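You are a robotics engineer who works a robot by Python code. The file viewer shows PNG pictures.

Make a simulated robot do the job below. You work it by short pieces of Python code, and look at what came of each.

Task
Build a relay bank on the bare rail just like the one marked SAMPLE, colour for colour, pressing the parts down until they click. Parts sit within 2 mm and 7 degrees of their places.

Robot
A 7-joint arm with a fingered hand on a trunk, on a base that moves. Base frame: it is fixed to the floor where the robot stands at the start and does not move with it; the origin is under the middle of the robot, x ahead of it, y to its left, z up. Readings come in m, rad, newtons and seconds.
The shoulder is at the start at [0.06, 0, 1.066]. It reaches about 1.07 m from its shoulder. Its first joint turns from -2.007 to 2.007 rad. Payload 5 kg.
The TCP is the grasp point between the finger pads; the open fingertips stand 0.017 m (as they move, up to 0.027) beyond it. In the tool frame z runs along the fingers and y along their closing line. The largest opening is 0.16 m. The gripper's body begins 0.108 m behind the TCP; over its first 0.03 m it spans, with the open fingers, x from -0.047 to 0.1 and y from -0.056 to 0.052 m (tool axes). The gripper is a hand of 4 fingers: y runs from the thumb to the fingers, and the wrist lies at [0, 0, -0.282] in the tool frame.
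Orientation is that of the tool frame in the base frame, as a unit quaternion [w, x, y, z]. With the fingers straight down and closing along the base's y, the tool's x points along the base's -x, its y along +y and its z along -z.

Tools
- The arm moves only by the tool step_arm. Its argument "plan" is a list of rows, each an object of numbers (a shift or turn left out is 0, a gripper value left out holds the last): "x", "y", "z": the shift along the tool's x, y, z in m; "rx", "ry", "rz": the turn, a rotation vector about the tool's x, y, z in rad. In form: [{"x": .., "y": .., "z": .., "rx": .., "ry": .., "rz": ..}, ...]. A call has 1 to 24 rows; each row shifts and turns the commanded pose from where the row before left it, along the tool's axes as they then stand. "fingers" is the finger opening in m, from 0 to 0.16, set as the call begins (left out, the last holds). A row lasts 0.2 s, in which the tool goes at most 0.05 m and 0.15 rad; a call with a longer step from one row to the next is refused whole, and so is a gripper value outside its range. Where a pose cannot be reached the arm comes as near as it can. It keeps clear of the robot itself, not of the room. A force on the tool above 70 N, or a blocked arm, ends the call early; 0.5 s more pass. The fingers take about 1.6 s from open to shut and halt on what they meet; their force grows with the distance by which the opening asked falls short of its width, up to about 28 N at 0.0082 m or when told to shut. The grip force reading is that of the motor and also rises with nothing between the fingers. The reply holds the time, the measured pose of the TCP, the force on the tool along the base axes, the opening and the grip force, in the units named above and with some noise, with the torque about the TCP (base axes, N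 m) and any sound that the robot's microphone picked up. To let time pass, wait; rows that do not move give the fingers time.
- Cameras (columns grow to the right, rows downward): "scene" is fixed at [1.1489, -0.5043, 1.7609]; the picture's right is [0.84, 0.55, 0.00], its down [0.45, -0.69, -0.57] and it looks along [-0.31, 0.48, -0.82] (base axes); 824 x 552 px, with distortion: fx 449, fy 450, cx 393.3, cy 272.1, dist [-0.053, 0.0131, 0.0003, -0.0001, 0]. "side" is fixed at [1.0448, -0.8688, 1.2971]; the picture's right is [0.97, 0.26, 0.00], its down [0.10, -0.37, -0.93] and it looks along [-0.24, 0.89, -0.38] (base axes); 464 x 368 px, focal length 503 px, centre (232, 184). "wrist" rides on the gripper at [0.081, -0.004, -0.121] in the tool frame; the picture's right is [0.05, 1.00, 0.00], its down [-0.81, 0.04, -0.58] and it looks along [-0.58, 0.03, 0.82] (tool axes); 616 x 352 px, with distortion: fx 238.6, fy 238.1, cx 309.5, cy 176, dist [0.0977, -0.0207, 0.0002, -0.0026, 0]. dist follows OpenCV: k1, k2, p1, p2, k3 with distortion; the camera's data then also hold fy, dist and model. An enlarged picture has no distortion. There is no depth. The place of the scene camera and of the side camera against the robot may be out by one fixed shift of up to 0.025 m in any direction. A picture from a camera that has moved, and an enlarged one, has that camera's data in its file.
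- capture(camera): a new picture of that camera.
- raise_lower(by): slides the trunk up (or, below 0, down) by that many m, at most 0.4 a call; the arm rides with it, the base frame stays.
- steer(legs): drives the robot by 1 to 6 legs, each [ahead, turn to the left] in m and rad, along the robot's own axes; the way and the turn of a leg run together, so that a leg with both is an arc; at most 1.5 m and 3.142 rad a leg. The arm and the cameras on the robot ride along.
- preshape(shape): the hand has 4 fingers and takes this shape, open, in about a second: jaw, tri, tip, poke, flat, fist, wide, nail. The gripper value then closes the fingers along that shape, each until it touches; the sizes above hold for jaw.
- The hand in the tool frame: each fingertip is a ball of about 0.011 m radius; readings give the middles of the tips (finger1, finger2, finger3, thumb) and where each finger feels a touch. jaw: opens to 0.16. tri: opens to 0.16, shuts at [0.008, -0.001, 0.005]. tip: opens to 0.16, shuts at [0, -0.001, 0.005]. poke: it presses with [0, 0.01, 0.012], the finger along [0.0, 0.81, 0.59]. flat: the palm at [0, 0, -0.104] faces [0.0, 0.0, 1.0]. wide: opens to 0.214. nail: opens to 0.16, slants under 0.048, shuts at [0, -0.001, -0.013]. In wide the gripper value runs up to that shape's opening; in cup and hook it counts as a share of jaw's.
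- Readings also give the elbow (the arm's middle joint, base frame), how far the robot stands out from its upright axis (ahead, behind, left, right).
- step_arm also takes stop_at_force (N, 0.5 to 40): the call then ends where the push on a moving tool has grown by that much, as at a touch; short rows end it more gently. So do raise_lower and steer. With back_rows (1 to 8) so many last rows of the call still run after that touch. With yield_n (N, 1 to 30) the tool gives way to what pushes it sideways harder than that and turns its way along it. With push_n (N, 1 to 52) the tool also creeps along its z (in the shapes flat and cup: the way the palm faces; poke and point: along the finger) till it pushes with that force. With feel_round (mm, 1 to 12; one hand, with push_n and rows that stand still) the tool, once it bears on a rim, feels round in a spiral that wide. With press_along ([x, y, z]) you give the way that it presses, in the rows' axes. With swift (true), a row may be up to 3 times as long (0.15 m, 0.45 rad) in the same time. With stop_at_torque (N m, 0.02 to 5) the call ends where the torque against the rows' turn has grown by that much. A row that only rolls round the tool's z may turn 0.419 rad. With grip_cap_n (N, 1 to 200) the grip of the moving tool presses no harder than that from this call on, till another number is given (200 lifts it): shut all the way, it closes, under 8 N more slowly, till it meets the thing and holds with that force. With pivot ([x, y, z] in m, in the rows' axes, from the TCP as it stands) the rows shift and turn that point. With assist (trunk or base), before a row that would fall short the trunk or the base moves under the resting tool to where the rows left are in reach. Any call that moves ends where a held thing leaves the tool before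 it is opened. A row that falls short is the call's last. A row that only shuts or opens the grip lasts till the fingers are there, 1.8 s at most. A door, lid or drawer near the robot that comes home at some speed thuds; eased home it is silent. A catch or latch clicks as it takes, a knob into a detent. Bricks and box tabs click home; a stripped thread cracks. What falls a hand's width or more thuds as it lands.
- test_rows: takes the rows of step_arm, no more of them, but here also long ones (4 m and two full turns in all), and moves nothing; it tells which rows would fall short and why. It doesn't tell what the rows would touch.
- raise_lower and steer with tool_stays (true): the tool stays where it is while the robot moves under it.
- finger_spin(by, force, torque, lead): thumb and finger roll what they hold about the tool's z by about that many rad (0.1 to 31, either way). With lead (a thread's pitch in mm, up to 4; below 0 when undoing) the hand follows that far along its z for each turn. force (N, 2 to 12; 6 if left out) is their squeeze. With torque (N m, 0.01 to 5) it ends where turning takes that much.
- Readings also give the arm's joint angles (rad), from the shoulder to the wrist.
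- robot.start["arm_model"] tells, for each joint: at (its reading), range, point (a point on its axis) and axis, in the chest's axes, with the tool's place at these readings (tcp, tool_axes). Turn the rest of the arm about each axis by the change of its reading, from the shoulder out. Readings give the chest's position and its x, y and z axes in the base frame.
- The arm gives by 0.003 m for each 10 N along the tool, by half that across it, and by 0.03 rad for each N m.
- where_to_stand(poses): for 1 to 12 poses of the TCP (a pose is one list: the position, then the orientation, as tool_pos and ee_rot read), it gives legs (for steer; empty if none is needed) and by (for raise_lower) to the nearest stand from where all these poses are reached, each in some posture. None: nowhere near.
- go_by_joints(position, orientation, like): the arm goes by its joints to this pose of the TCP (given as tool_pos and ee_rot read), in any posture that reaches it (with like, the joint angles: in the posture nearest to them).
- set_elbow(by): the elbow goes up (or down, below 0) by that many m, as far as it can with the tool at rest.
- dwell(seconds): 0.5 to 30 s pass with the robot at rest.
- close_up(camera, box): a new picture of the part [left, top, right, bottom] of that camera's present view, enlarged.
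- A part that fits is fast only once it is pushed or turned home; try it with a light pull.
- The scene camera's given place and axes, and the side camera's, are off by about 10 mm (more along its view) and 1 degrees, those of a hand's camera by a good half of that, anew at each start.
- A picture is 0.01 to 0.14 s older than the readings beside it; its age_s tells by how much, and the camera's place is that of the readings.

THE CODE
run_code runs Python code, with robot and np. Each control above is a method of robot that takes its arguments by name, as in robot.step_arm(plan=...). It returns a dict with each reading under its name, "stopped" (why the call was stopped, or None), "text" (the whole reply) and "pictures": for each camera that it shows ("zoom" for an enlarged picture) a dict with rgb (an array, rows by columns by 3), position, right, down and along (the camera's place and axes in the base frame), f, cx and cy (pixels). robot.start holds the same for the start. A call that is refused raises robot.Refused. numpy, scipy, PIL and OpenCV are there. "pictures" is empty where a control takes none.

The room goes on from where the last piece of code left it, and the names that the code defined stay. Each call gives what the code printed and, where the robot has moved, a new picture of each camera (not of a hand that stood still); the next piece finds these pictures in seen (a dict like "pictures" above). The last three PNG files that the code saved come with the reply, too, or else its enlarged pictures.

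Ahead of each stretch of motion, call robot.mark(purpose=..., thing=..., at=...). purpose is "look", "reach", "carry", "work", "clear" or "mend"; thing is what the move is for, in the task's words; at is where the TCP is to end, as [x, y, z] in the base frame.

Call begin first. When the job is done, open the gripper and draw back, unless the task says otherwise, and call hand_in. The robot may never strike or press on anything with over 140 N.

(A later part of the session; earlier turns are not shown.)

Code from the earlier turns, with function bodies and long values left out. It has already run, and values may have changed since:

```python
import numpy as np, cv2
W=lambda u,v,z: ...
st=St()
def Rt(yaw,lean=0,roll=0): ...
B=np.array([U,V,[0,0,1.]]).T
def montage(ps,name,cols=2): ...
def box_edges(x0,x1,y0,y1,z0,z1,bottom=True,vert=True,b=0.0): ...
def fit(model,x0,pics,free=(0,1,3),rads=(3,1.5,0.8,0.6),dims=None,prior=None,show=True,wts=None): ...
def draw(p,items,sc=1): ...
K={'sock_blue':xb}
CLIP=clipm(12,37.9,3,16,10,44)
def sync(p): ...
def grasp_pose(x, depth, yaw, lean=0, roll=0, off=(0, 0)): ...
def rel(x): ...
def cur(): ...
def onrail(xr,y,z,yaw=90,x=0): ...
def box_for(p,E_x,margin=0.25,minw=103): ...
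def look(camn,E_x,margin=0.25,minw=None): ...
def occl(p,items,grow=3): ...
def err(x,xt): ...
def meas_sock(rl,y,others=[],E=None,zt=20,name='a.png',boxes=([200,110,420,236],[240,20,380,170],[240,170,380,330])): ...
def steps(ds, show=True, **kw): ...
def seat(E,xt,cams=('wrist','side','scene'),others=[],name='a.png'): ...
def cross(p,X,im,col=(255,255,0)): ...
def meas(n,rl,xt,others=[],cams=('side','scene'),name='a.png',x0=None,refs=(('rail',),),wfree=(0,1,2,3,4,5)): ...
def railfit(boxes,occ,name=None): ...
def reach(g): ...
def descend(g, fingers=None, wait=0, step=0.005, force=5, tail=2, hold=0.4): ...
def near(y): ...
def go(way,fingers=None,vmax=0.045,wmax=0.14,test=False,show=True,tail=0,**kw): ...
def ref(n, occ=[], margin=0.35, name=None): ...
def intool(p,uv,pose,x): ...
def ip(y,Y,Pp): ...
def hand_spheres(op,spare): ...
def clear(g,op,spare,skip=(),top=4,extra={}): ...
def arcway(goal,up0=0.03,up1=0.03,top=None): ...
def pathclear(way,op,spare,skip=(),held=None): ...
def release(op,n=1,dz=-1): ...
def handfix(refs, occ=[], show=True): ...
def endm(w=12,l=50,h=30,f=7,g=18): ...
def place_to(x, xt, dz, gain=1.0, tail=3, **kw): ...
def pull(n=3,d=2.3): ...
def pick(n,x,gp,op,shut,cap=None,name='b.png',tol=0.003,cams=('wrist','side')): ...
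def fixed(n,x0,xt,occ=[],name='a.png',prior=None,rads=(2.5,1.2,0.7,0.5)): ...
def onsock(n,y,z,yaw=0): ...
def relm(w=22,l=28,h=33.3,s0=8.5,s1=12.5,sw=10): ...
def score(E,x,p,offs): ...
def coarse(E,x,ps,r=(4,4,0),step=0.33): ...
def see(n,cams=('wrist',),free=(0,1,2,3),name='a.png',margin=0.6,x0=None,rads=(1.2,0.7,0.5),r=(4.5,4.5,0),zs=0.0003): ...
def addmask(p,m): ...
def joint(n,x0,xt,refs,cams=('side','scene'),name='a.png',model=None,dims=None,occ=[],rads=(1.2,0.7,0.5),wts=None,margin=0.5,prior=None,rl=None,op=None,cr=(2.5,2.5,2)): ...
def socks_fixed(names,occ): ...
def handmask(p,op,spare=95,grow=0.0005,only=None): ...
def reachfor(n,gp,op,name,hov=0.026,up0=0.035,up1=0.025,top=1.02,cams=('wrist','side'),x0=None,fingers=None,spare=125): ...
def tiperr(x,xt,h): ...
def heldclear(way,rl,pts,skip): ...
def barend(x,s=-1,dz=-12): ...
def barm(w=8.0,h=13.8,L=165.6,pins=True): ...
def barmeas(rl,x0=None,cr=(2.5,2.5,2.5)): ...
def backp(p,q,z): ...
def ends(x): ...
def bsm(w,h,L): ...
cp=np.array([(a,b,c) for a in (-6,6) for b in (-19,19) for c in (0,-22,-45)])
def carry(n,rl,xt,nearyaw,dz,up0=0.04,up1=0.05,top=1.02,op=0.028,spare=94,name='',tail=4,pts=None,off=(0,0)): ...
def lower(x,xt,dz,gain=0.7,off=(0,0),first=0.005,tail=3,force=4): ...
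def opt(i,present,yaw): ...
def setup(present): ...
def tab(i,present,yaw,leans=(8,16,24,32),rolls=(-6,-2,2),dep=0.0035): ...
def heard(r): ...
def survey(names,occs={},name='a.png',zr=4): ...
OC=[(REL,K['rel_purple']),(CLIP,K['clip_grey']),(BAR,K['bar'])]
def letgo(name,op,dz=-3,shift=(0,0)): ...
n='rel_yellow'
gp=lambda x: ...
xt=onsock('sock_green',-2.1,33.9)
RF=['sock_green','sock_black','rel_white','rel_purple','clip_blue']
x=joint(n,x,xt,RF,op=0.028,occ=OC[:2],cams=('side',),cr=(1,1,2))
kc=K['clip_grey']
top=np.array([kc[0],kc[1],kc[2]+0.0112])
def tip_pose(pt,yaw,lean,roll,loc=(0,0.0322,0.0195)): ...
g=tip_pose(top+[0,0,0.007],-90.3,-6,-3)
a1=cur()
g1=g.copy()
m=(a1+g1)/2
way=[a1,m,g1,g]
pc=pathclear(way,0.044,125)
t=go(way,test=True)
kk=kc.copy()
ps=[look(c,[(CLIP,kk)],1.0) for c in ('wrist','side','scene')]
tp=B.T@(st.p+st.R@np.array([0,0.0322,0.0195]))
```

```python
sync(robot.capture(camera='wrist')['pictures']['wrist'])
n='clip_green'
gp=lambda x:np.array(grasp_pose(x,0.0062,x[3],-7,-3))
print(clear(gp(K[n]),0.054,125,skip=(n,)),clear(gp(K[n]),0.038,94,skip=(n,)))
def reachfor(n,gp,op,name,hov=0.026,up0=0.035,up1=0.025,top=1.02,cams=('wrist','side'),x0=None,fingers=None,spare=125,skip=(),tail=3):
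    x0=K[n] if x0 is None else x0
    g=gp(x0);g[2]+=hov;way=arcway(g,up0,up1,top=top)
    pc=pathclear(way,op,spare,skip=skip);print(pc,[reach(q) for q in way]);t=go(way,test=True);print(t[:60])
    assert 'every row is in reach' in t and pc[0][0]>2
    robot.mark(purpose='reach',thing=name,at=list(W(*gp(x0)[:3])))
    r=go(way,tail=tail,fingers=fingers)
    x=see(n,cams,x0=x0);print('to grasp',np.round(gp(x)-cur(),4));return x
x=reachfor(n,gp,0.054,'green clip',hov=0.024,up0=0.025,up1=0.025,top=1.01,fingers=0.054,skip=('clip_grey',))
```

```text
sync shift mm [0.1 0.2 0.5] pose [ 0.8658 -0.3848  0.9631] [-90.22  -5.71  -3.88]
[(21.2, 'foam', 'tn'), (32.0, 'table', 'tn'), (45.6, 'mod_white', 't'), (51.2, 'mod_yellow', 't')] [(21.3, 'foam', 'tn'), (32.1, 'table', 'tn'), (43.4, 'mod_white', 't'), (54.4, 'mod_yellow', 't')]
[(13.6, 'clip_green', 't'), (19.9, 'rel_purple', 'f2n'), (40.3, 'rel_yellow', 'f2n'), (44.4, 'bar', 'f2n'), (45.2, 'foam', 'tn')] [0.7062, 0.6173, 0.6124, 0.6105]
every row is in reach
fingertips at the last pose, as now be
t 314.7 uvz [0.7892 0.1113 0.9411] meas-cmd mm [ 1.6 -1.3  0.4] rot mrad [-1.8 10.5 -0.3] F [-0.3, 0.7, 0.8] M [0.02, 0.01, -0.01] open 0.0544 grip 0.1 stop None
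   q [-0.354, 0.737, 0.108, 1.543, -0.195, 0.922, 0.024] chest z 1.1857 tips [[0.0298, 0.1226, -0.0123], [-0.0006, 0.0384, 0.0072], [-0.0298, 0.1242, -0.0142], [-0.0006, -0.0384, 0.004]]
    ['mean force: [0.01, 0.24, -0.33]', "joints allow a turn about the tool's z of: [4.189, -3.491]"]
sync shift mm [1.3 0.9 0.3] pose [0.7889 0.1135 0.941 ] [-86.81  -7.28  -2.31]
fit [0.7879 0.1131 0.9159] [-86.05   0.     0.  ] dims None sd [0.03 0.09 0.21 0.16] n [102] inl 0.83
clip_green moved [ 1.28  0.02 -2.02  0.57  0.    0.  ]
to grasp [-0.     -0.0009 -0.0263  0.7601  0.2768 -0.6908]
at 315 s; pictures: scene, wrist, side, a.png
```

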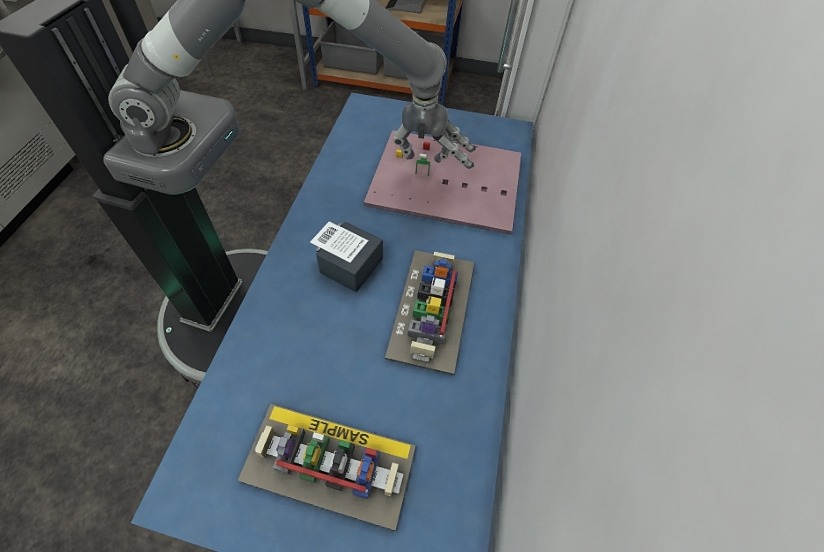

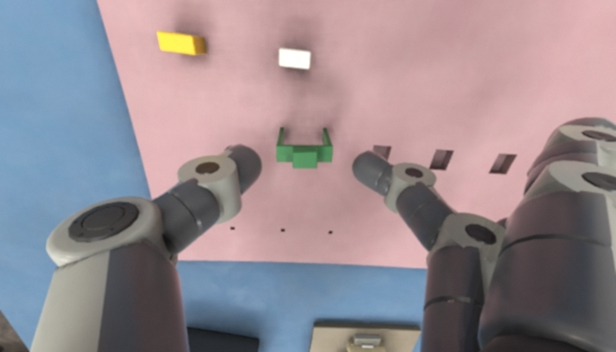

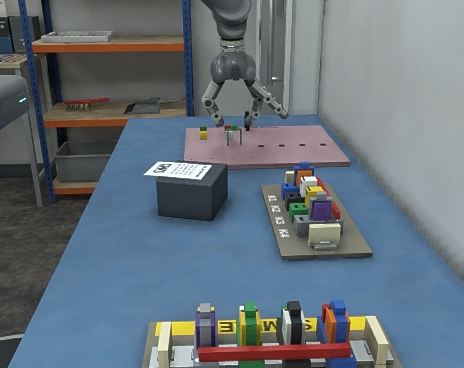

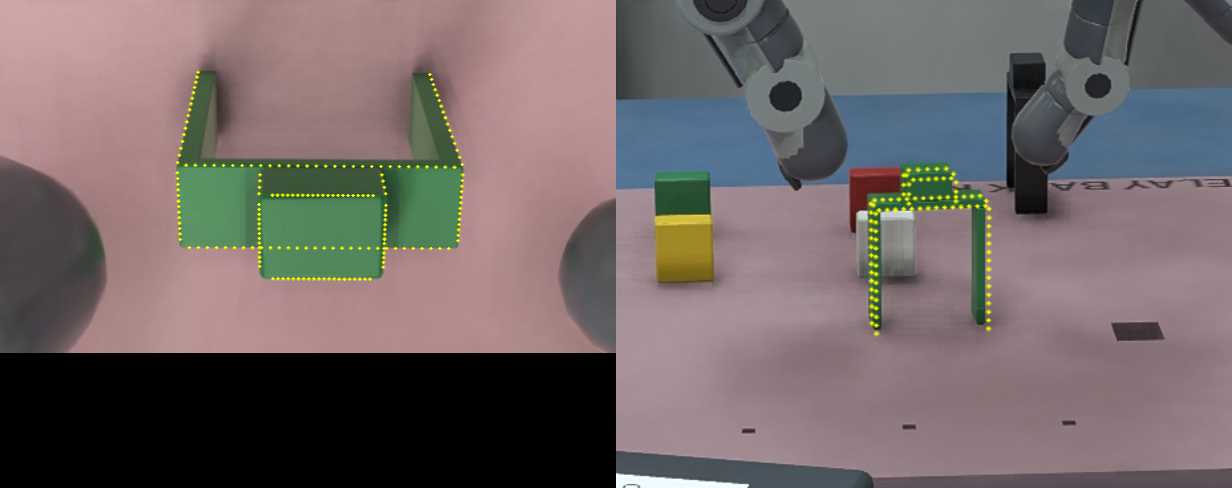

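```python
x[2]=0.9167
x,rl=pick(n,x,gp,0.054,0.025)
```

```text
t 316.5 uvz [0.7887 0.1132 0.9149] meas-cmd mm [-0.2  0.6 -0.6] rot mrad [-6.9 -1.3 -1.1] F [-0.1, 0.5, -0.8] M [-0.02, -0.01, -0.02] open 0.0544 grip 0.0 stop None
   q [-0.36, 0.773, 0.106, 1.559, -0.187, 0.852, 0.042] chest z 1.1857 tips [[0.0298, 0.1226, -0.0123], [-0.0006, 0.0384, 0.0072], [-0.0298, 0.1242, -0.0142], [-0.0006, -0.0384, 0.004]]
    ['mean force: [-0.16, -0.08, -0.63]', "joints allow a turn about the tool's z of: [4.189, -3.491]"]
sync shift mm [-2.3  1.1 -0.5] pose [0.7866 0.1137 0.915 ] [-86.26  -6.81  -2.91]
fit [0.7868 0.1132 0.9168] [-85.91   0.     0.  ] dims None sd [0.03 0.09 0.17 0.16] n [98] inl 0.88
clip_green moved [-1.12  0.01 -1.12  0.14  0.    0.  ]
to go [ 0.0011 -0.0011  0.0006  0.3563 -0.1928 -0.0924]
t 318.2 uvz [0.7876 0.1106 0.9162] meas-cmd mm [-0.2 -2.   0.6] rot mrad [-3.2 -1.4  2.5] F [-0.1, -0.8, 1.0] M [-0.04, 0.0, 0.02] open 0.0341 grip 27.5 stop None
   q [-0.358, 0.771, 0.106, 1.559, -0.187, 0.853, 0.04] chest z 1.1857 tips [[0.0303, 0.1132, -0.0042], [0.0002, 0.0262, 0.0057], [-0.0299, 0.1145, -0.0051], [-0.0005, -0.0281, 0.0029]]
    ['mean force: [-0.02, 0.17, -0.25]', 'touch: [-, [0.0002, 0.0188, 0.0049], -, [0.0001, -0.0195, 0.0041]]', "joints allow a turn about the tool's z of: [4.189, -3.491]"]
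sync shift mm [ 0.5  0.5 -0.7] pose [0.7883 0.1131 0.9149] [-86.26  -6.87  -3.01]
fit [0.788  0.1131 0.9171] [-85.95   1.06  -0.05] dims None sd [0.04 0.12 0.22 0.17 0.27 0.11] n [99] inl 0.89
clip_green moved [ 1.25 -0.09  0.28 -0.04  1.06 -0.05]
(array([ 0.0002, -0.0002, -0.0022]), array([[-0.9948,  0.0056,  0.1013],
       [ 0.0108,  0.9987,  0.0501],
       [-0.1009,  0.0509, -0.9936]]))
at 318 s; pictures: scene, wrist, side, b.png
```

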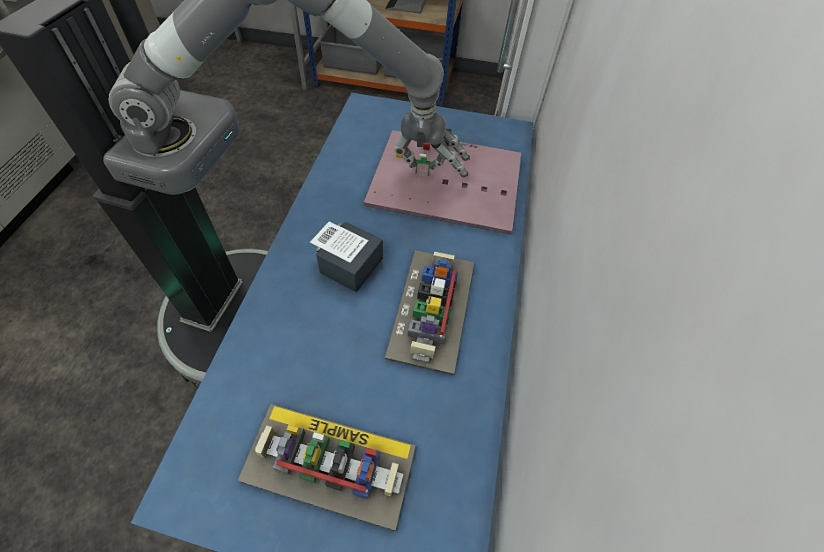

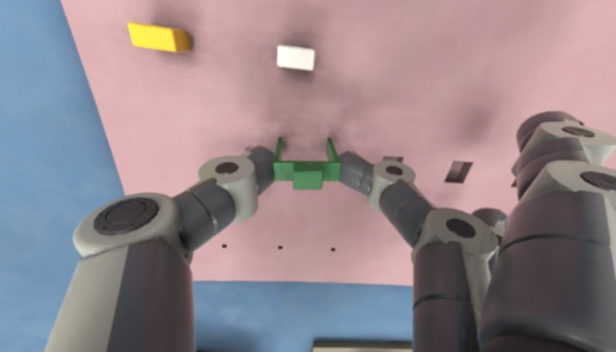

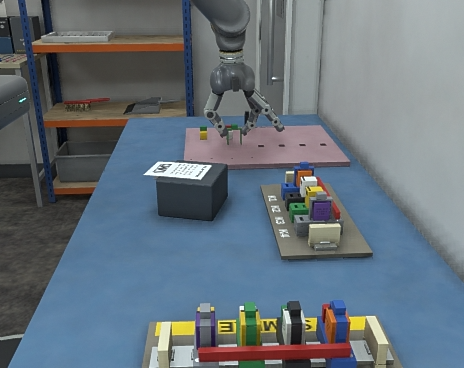

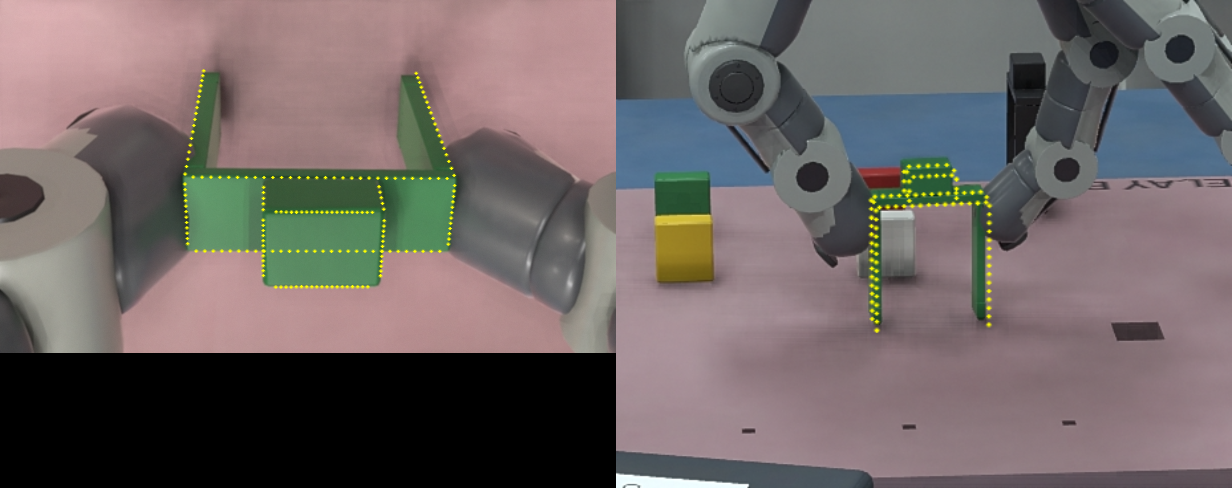

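```python
xt=onsock('sock_green',-2.15,38.0,yaw=-180)
r=carry(n,rl,xt,-90,0.046,up0=0.04,up1=0.028,top=1.035,op=0.038,name='green clip',pts=cp)
RF=['sock_green','sock_black','rel_yellow','rel_white']
x=joint(n,None,xt,RF,rl=rl,op=0.038,occ=[(CLIP,K['clip_grey'])],cr=(3.5,3.5,2));print(tiperr(x,xt,44))
```

```text
goal [  0.9005  -0.3333   0.9804 -90.5949  -5.8153  -2.8864] [(25.5, 'foam', 'tn'), (32.4, 'rel_yellow', 'tn'), (36.3, 'table', 'tn'), (44.3, 'mod_white', 't'), (45.5, 'rel_white', 'tn')] [(7.1, 'rel_yellow'), (26.0, 'bar'), (33.7, 'rel_purple'), (33.7, 'rel_white'), (38.1, 'clip_grey')] [0.6126, 0.6409, 0.7273, 0.7238]
every row is in reach
fingertips at the last pose, as now be
t 322.0 uvz [ 0.9017 -0.336   0.9814] meas-cmd mm [ 1.2 -2.7  1. ] rot mrad [ 1.  -2.   4.3] F [0.0, 0.8, 0.0] M [0.05, 0.0, 0.04] open 0.0342 grip 27.7 stop None
   q [0.257, 0.97, 0.028, 0.984, -0.295, 1.382, -0.74] chest z 1.1856 tips [[0.0306, 0.093, 0.0046], [0.0002, 0.0262, 0.0057], [-0.03, 0.0945, 0.0044], [0.0007, -0.0294, 0.0024]]
    ['mean force: [0.01, 0.23, -0.41]', 'touch: [-, [-0.0003, 0.0192, 0.0048], -, [0.0003, -0.0189, 0.0044]]', "joints allow a turn about the tool's z of: [4.538, -2.443]"]
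sync shift mm [ 1.6 -0.4  1.2] pose [ 0.9021 -0.3337  0.9816] [-90.35  -5.77  -2.98]
handfix [-0.36 -0.53 -0.06 -0.01 -0.07 -0.15]
fit [ 0.9022 -0.3323  0.9854] [-90.2   -0.63   0.04] dims None sd [0.04 0.04 0.06 0.22 0.27 0.1 ] n [102, 59, 33] inl 0.96
predicted err [ 2.12  0.03 47.17  0.25  0.02  0.05] 
joint err [ 1.9   0.96 48.81  0.07 -0.63  0.04]
[ 1.87  0.48 48.82]
at 322 s; pictures: scene, wrist, side, a.png
```

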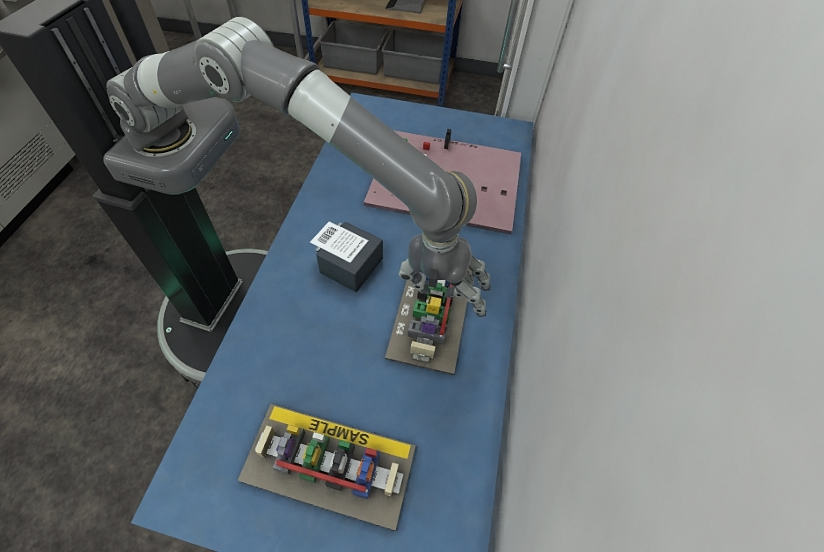

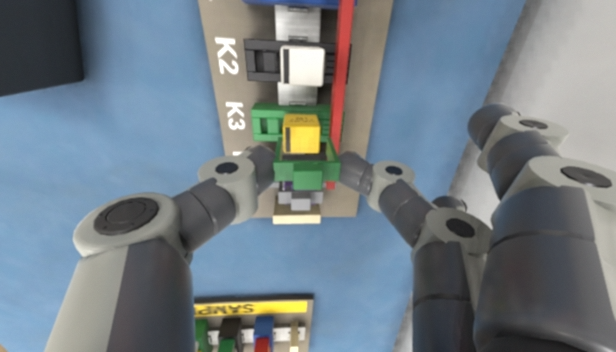

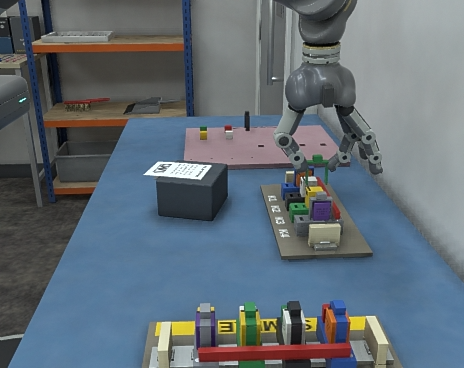

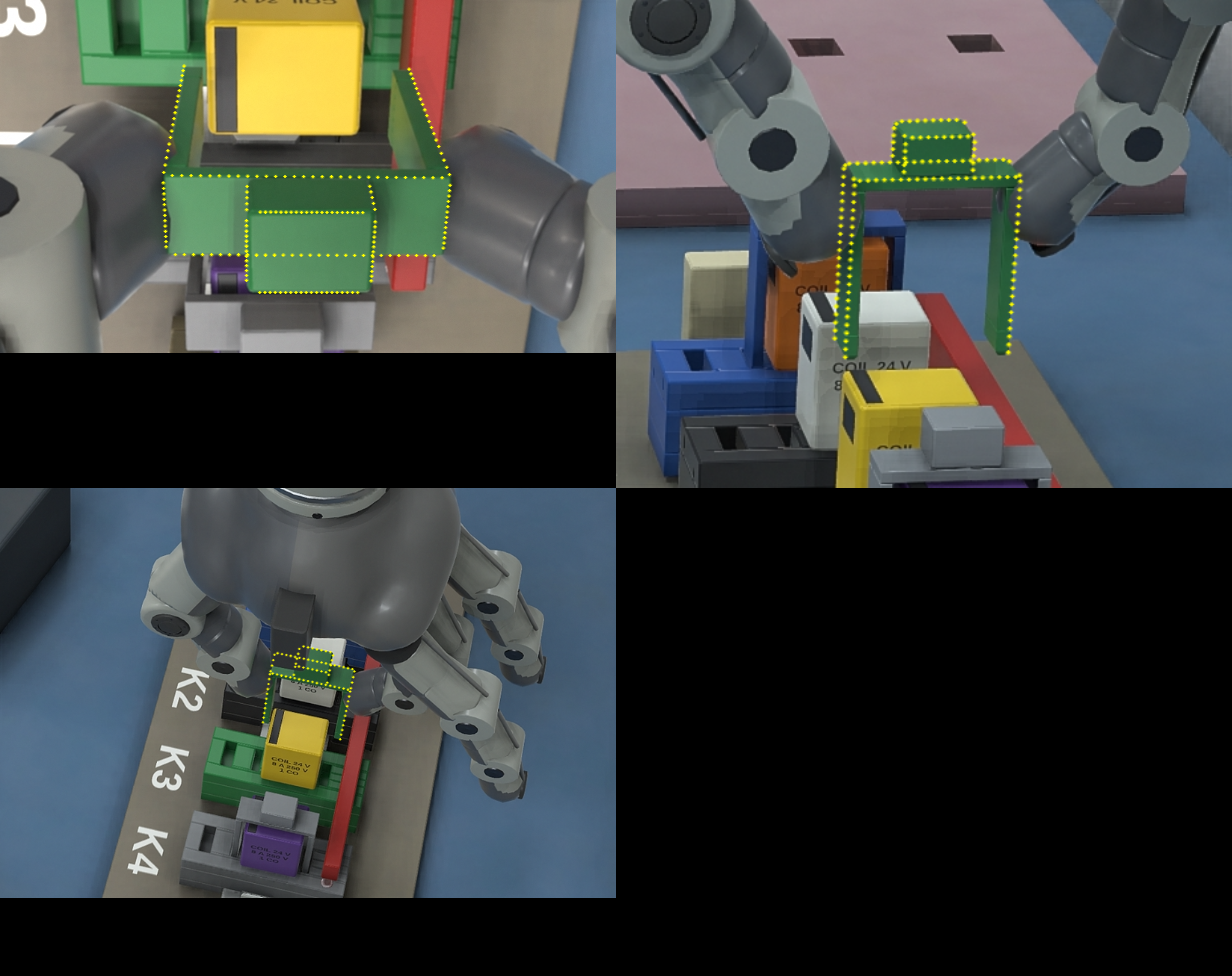

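```python
rl=lower(x,xt,0.0085,gain=0.6,off=(0.1,0.2))
x=joint(n,None,xt,RF,rl=rl,op=0.038,occ=OC[:2],cr=(3,3,2));print(tiperr(x,xt,44))
```

```text
t 324.8 uvz [ 0.9019 -0.3355  0.942 ] meas-cmd mm [ 1.1 -1.5  0.7] rot mrad [ 0.9  0.7 -0.1] F [-0.4, -0.4, -0.3] M [-0.01, -0.01, 0.02] open 0.0342 grip 28.1 stop None
   q [0.265, 1.016, 0.037, 1.004, -0.267, 1.309, -0.724] chest z 1.1857 tips [[0.0306, 0.093, 0.0046], [0.0002, 0.0262, 0.0057], [-0.03, 0.0945, 0.0044], [0.0007, -0.0294, 0.0024]]
    ['mean force: [-0.05, 0.08, 0.01]', 'touch: [-, [0.0002, 0.0188, 0.0052], -, [0.0003, -0.019, 0.0045]]', "joints allow a turn about the tool's z of: [4.363, -2.443]"]
sync shift mm [0.4 0.1 0.4] pose [ 0.9012 -0.3339  0.9417] [-90.3   -6.31  -2.96]
handfix [ 0.29 -0.42 -0.24  0.07 -0.06 -0.17]
fit [ 0.9006 -0.3325  0.9458] [-90.2    0.17  -0.02] dims None sd [0.04 0.04 0.06 0.2  0.3  0.11] n [104, 53, 27] inl 0.91
predicted err [ 0.24  0.71  9.15  0.05 -0.09  0.08] 
joint err [ 0.32  0.74  9.23  0.07  0.17 -0.02]
[0.33 0.87 9.23]
at 325 s; pictures: scene, wrist, side, a.png
```

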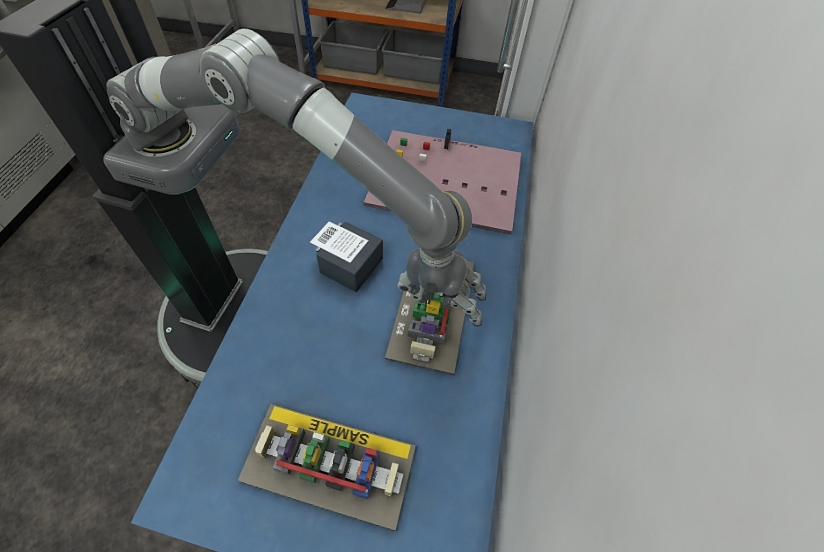

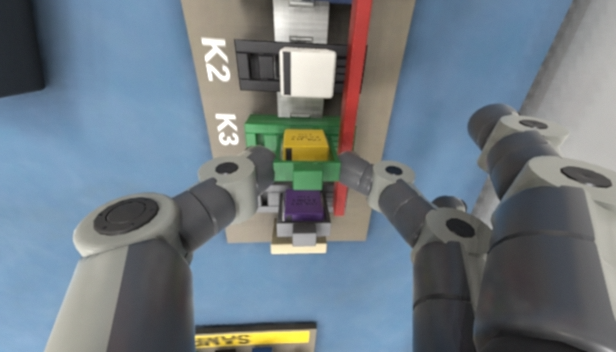

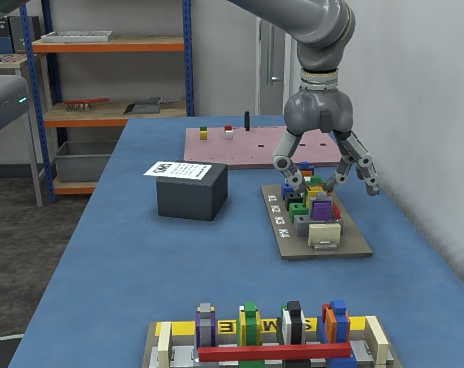

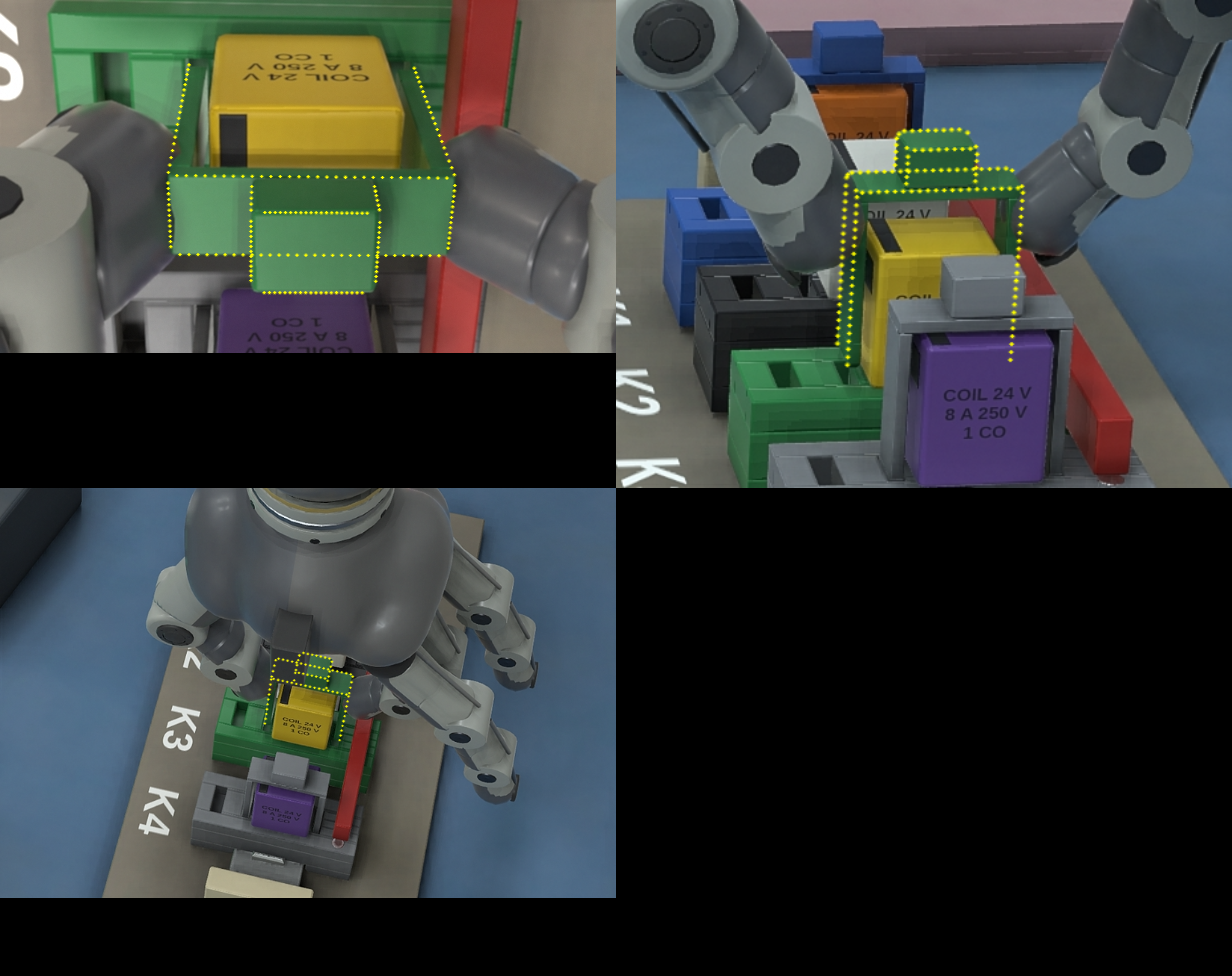

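```python
robot.mark(purpose='work',thing='green clip',at=list(W(xt[0],xt[1],xt[2]-0.003)))
rl=rel(x)
r=steps([(-0.3,-0.45,-1.2),(0,0,-1.6),(0,0,-2)]+[(-0.05,0.05,-2.1)]*6,stop_at_force=14)
x=joint(n,xt+np.array([0,0,0.002,0,0,0]),xt,RF,op=0.038,occ=OC[:2],cr=(1.5,1.5,4));print(tiperr(x,xt,44))
```

```text
t 326.8 uvz [ 0.9014 -0.3362  0.9315] meas-cmd mm [ 1.  -2.6  7. ] rot mrad [-2.1 -5.9  0.5] F [-1.7, -0.4, 13.7] M [0.02, 0.09, 0.01] open 0.0344 grip 28.8 stop None
   q [0.267, 1.03, 0.038, 1.009, -0.26, 1.283, -0.719] chest z 1.1853 tips [[0.0306, 0.093, 0.0046], [-0.0008, 0.0261, 0.0053], [-0.03, 0.0945, 0.0044], [-0.0002, -0.0276, 0.0032]]
    ['touch: [-, [0.0006, 0.0194, 0.0044], -, [-0.0005, -0.0185, 0.0045]]', "joints allow a turn about the tool's z of: [4.363, -2.443]", 'heard: snap']
sync shift mm [-1.5 -1.5  6.5] pose [ 0.8989 -0.3351  0.931 ] [-90.42  -6.26  -3.18]
handfix [-1.39 -0.65 -0.75 -0.02 -0.04 -0.08]
fit [ 0.9002 -0.3336  0.9365] [-90.27   0.75   0.18] dims None sd [0.04 0.04 0.06 0.21 0.34 0.15] n [103, 48, 25] inl 0.93
predicted err [0. 0. 2. 0. 0. 0.] 
joint err [-0.09 -0.32 -0.07 -0.    0.75  0.18]
[-0.23  0.25 -0.06]
at 327 s; pictures: scene, wrist, side, a.png
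```

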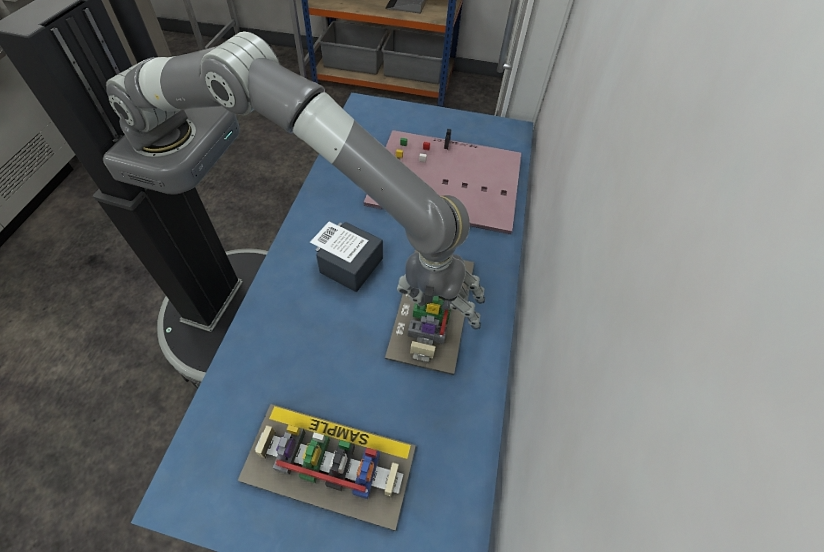

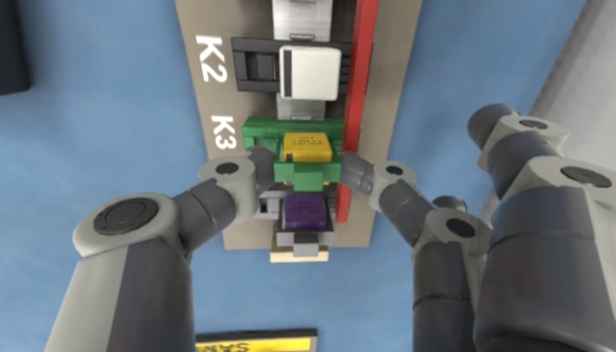

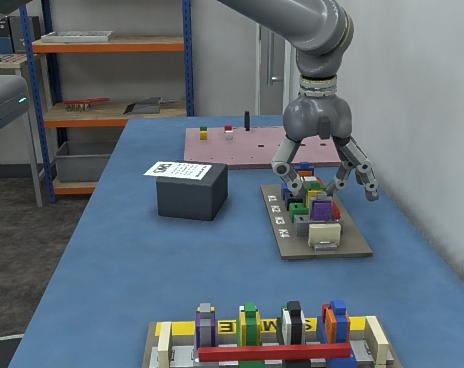

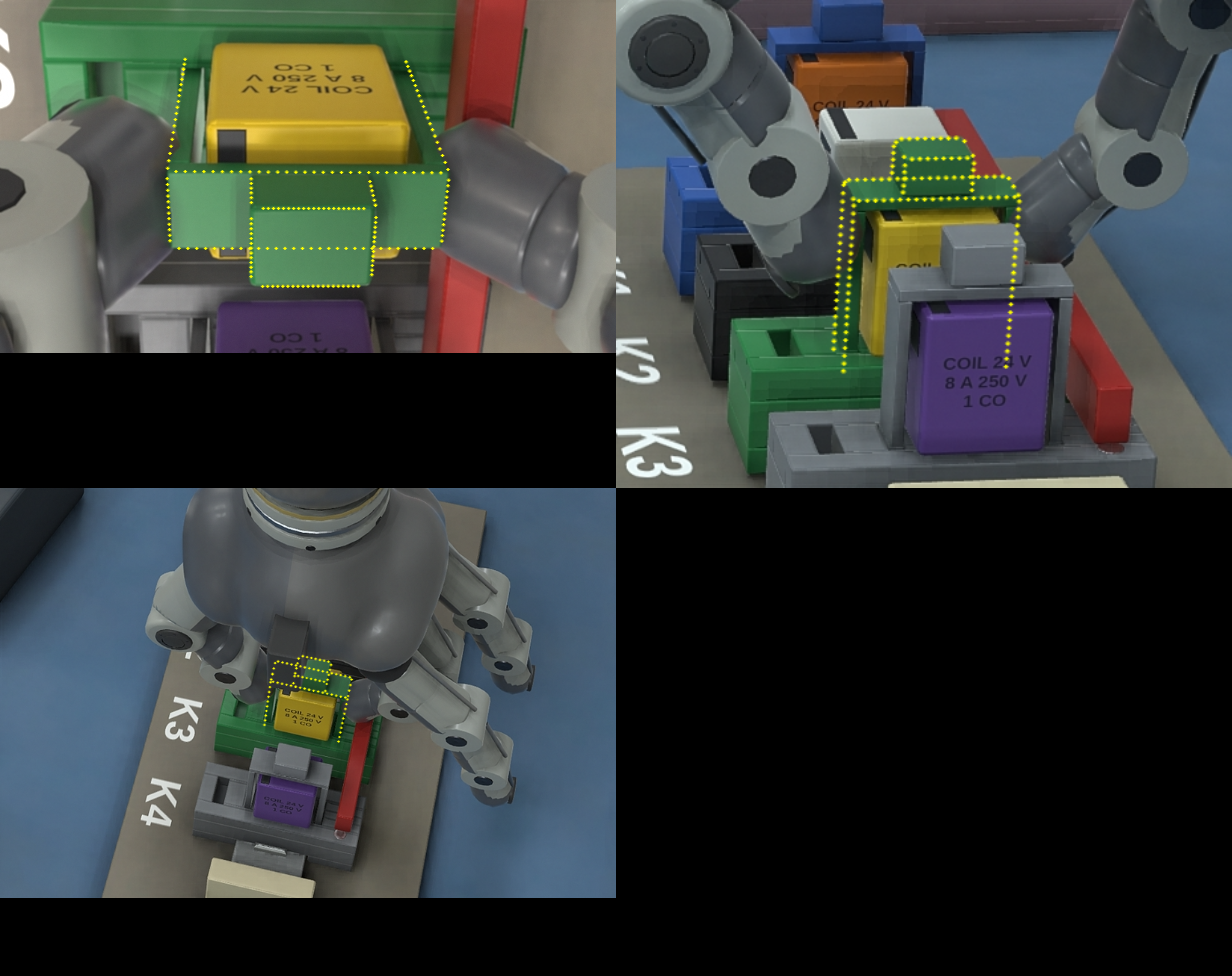

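```python
r=steps([(0.2,-0.1,4),(0.1,-0.1,3.4),(0,0,1.9)]+[(0,0,0)]*3)
x=joint(n,x,xt,RF,op=0.038,occ=OC[:2],cr=(1,1,2));K[n]=np.r_[x[:3],-90.27,0,0]
k=K['clip_black'].copy();ps=[look(c,[(CLIP,k)],0.6) for c in ('side','scene')]
outs=[]
for yw in (-20,-10,0,10,20):
    k0=k.copy();k0[3]=yw;k0=coarse(CLIP,k0,ps,(4,4,0),0.5);outs.append(fit(CLIP,k0,ps,free=(0,1,3),rads=(2,1.2,0.7)))
montage([draw(q,[(CLIP,outs[2])]) for q in ps]+[q['rgb'] for q in ps],'b.png')
```

```text
t 328.1 uvz [ 0.8996 -0.3358  0.9322] meas-cmd mm [-1.  -1.1 -8.9] rot mrad [-1.4  1.3 -0.1] F [-0.2, 0.1, -0.9] M [0.0, -0.02, -0.01] open 0.0344 grip 28.1 stop None
   q [0.267, 1.026, 0.038, 1.009, -0.262, 1.29, -0.721] chest z 1.1851 tips [[0.0306, 0.093, 0.0046], [0.0002, 0.0253, 0.0069], [-0.03, 0.0945, 0.0044], [-0.0002, -0.0276, 0.0032]]
    ['mean force: [-0.39, 0.36, -1.16]', 'touch: [-, [-0.0004, 0.0187, 0.0051], -, [0.0, -0.0191, 0.0046]]', "joints allow a turn about the tool's z of: [4.363, -2.443]"]
sync shift mm [-1.1 -0.1 -9. ] pose [ 0.8995 -0.3348  0.9321] [-90.35  -6.3   -2.9 ]
handfix [-0.93 -0.3  -0.42  0.08 -0.05 -0.02]
fit [ 0.9002 -0.3336  0.9366] [-90.36   0.69   0.24] dims None sd [0.04 0.04 0.06 0.21 0.33 0.14] n [103, 49, 27] inl 0.91
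predicted err [-0.09 -0.32 -0.07 -0.    0.75  0.18] 
joint err [-0.04 -0.29 -0.01 -0.09  0.69  0.24]
fit [0.83   0.2579 0.918 ] [-24.12   0.     0.  ] dims None sd [0.14 0.7  0.51] n [17, 15] inl 0.88
fit [0.834  0.2566 0.918 ] [-10.26   0.     0.  ] dims None sd [0.13 0.63 0.39] n [25, 18] inl 0.74
fit [0.8338 0.2569 0.918 ] [-0.18  0.    0.  ] dims None sd [0.08 0.39 0.28] n [35, 29] inl 0.94
fit [0.8313 0.2568 0.918 ] [7.93 0.   0.  ] dims None sd [0.17 0.43 0.57] n [24, 19] inl 0.98
fit [0.8379 0.2578 0.918 ] [22.75  0.    0.  ] dims None sd [0.26 0.91 0.83] n [16, 18] inl 0.85
at 328 s; pictures: scene, wrist, side, a.png, b.png
```

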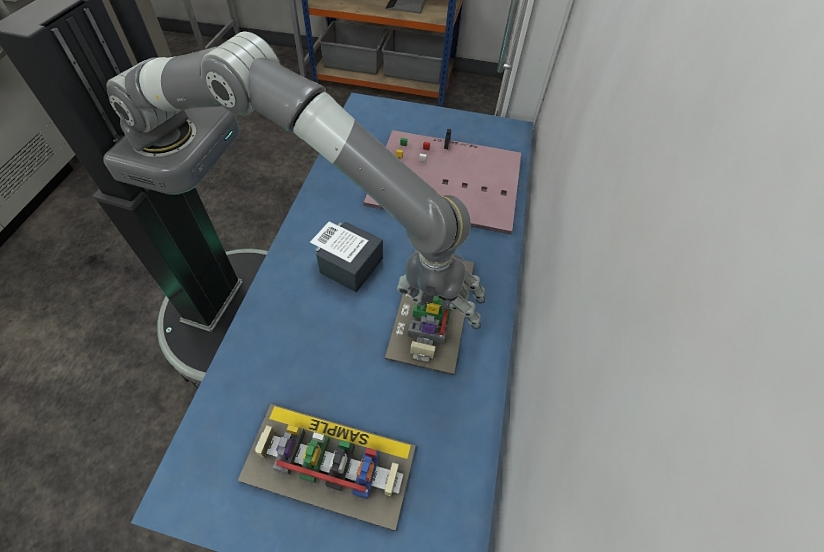

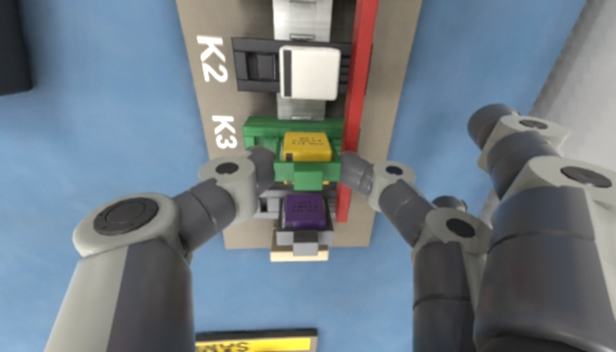

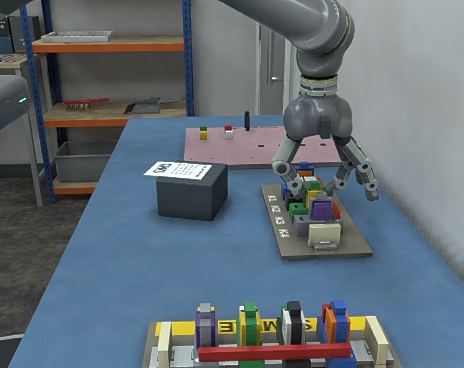

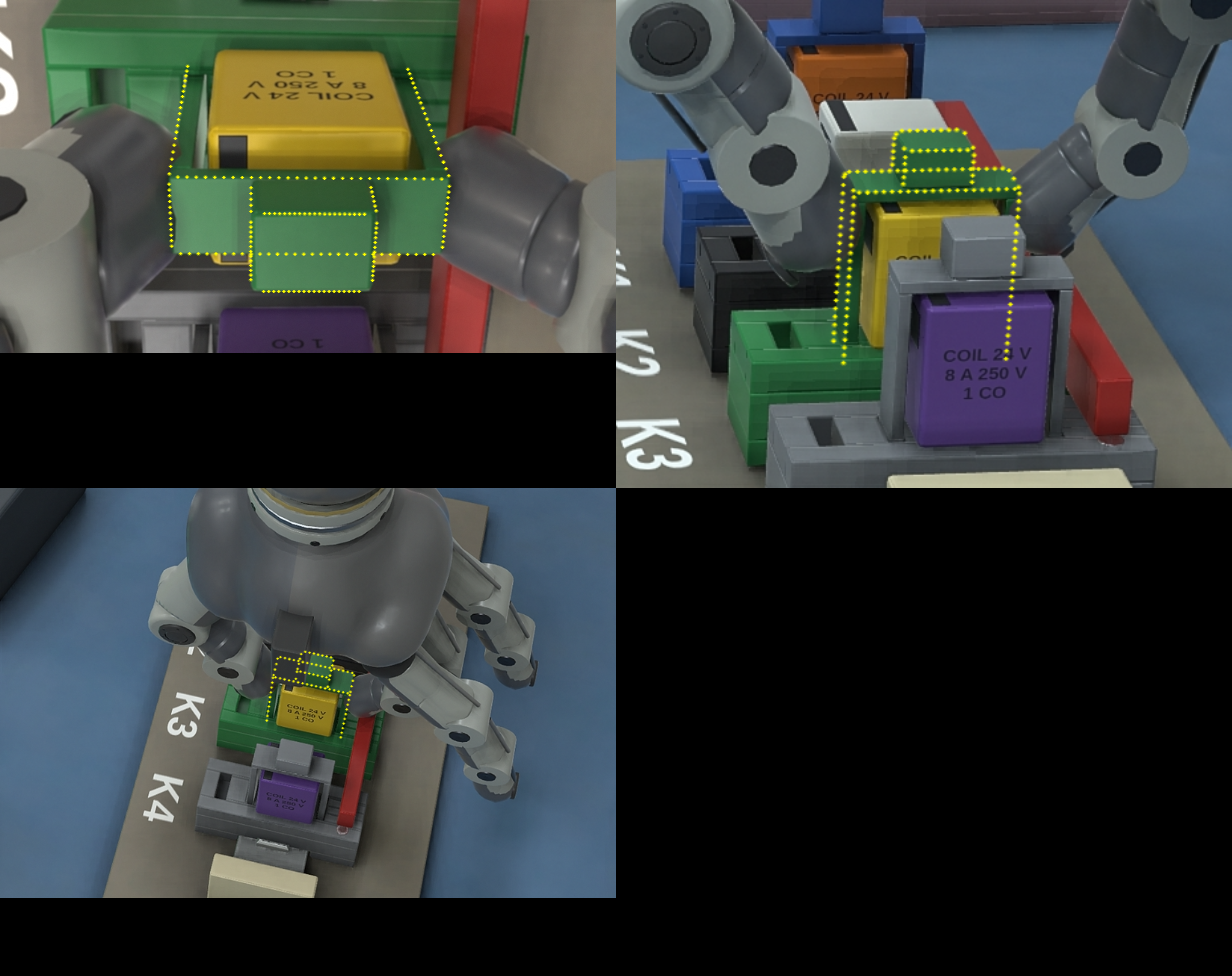

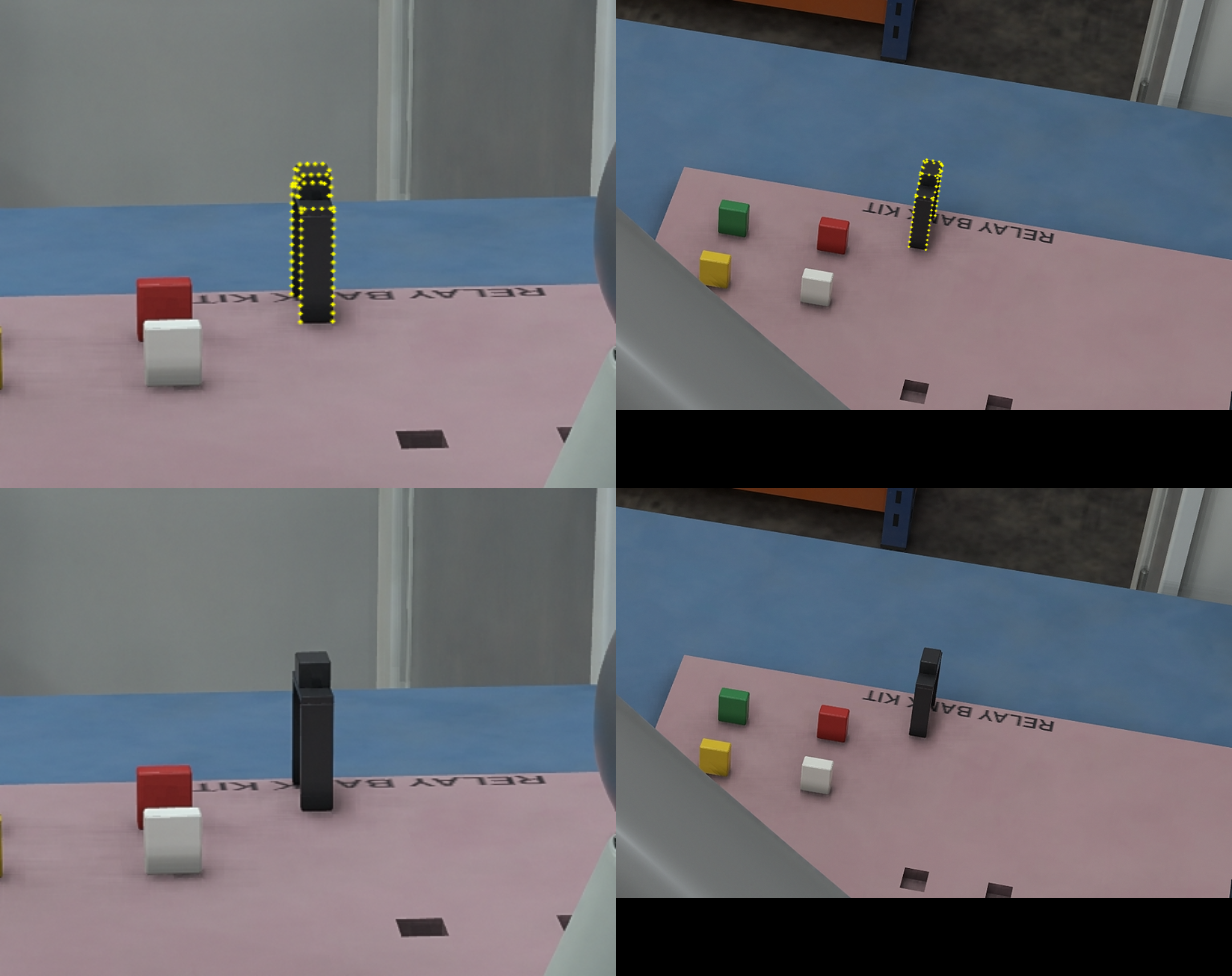

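```python
K['clip_black']=np.r_[outs[2][:3],-180.2,0,0]
letgo('green clip',0.054,dz=-1.2)
n='clip_black'
gp=lambda x:np.array(grasp_pose(x,0.0062,x[3],-8,-3))
print(clear(gp(K[n]),0.054,125,skip=(n,)),clear(gp(K[n]),0.038,94,skip=(n,)))
x=reachfor(n,gp,0.054,'black clip',hov=0.026,up0=0.05,up1=0.025,top=1.03)
```

```text
relaxed [] [-0.9, 0.2, -1.7]
release [] [0.6, 0.2, 0.5] 0.0552
sync shift mm [-0.8 -0.3  0.7] pose [ 0.8996 -0.3348  0.932 ] [-90.34  -6.29  -2.86]
[(25.6, 'foam', 'f2n'), (32.0, 'table', 'tn'), (39.5, 'mod_red', 'f2'), (40.5, 'mod_white', 'f3')] [(14.0, 'mod_white', 'f3'), (22.2, 'foam', 'tn'), (32.2, 'table', 'tn'), (39.4, 'mod_red', 'f2')]
[(7.7, 'clip_green', 'f2'), (9.7, 'bar', 'f2n'), (12.6, 'rel_yellow', 'f2'), (14.9, 'clip_black', 't'), (47.5, 'clip_grey', 't')] [0.7246, 0.6453, 0.7187, 0.717]
every row is in reach
fingertips at the last pose, as now be
t 334.3 uvz [0.8355 0.254  0.9394] meas-cmd mm [ 2.4 -1.9 -3.4] rot mrad [ 0.5  4.2 -6.4] F [-0.4, -0.1, 0.1] M [0.01, 0.01, 0.01] open 0.0549 grip 0.1 stop None
   q [-0.859, 1.037, -0.375, 1.028, -0.101, 1.216, 1.731] chest z 1.1852 tips [[0.0296, 0.1219, -0.0124], [0.0002, 0.0369, 0.006], [-0.0301, 0.125, -0.0149], [-0.0001, -0.0399, 0.0039]]
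    ['mean force: [-0.08, -0.1, -0.23]', "joints allow a turn about the tool's z of: [1.745, -5.061]"]
sync shift mm [ 1.1 -1.6 -2.7] pose [0.8342 0.2543 0.9401] [-180.41   -7.85   -3.02]
fit [0.8341 0.2574 0.9176] [-179.95    0.      0.  ] dims None sd [0.08 0.02 0.18 0.12] n [106] inl 0.84
clip_black moved [ 0.31  0.56 -0.42  0.25  0.    0.  ]
to grasp [-0.0007  0.0022 -0.0237  0.4568 -0.1481  0.0238]
at 334 s; pictures: scene, wrist, side, a.png
```

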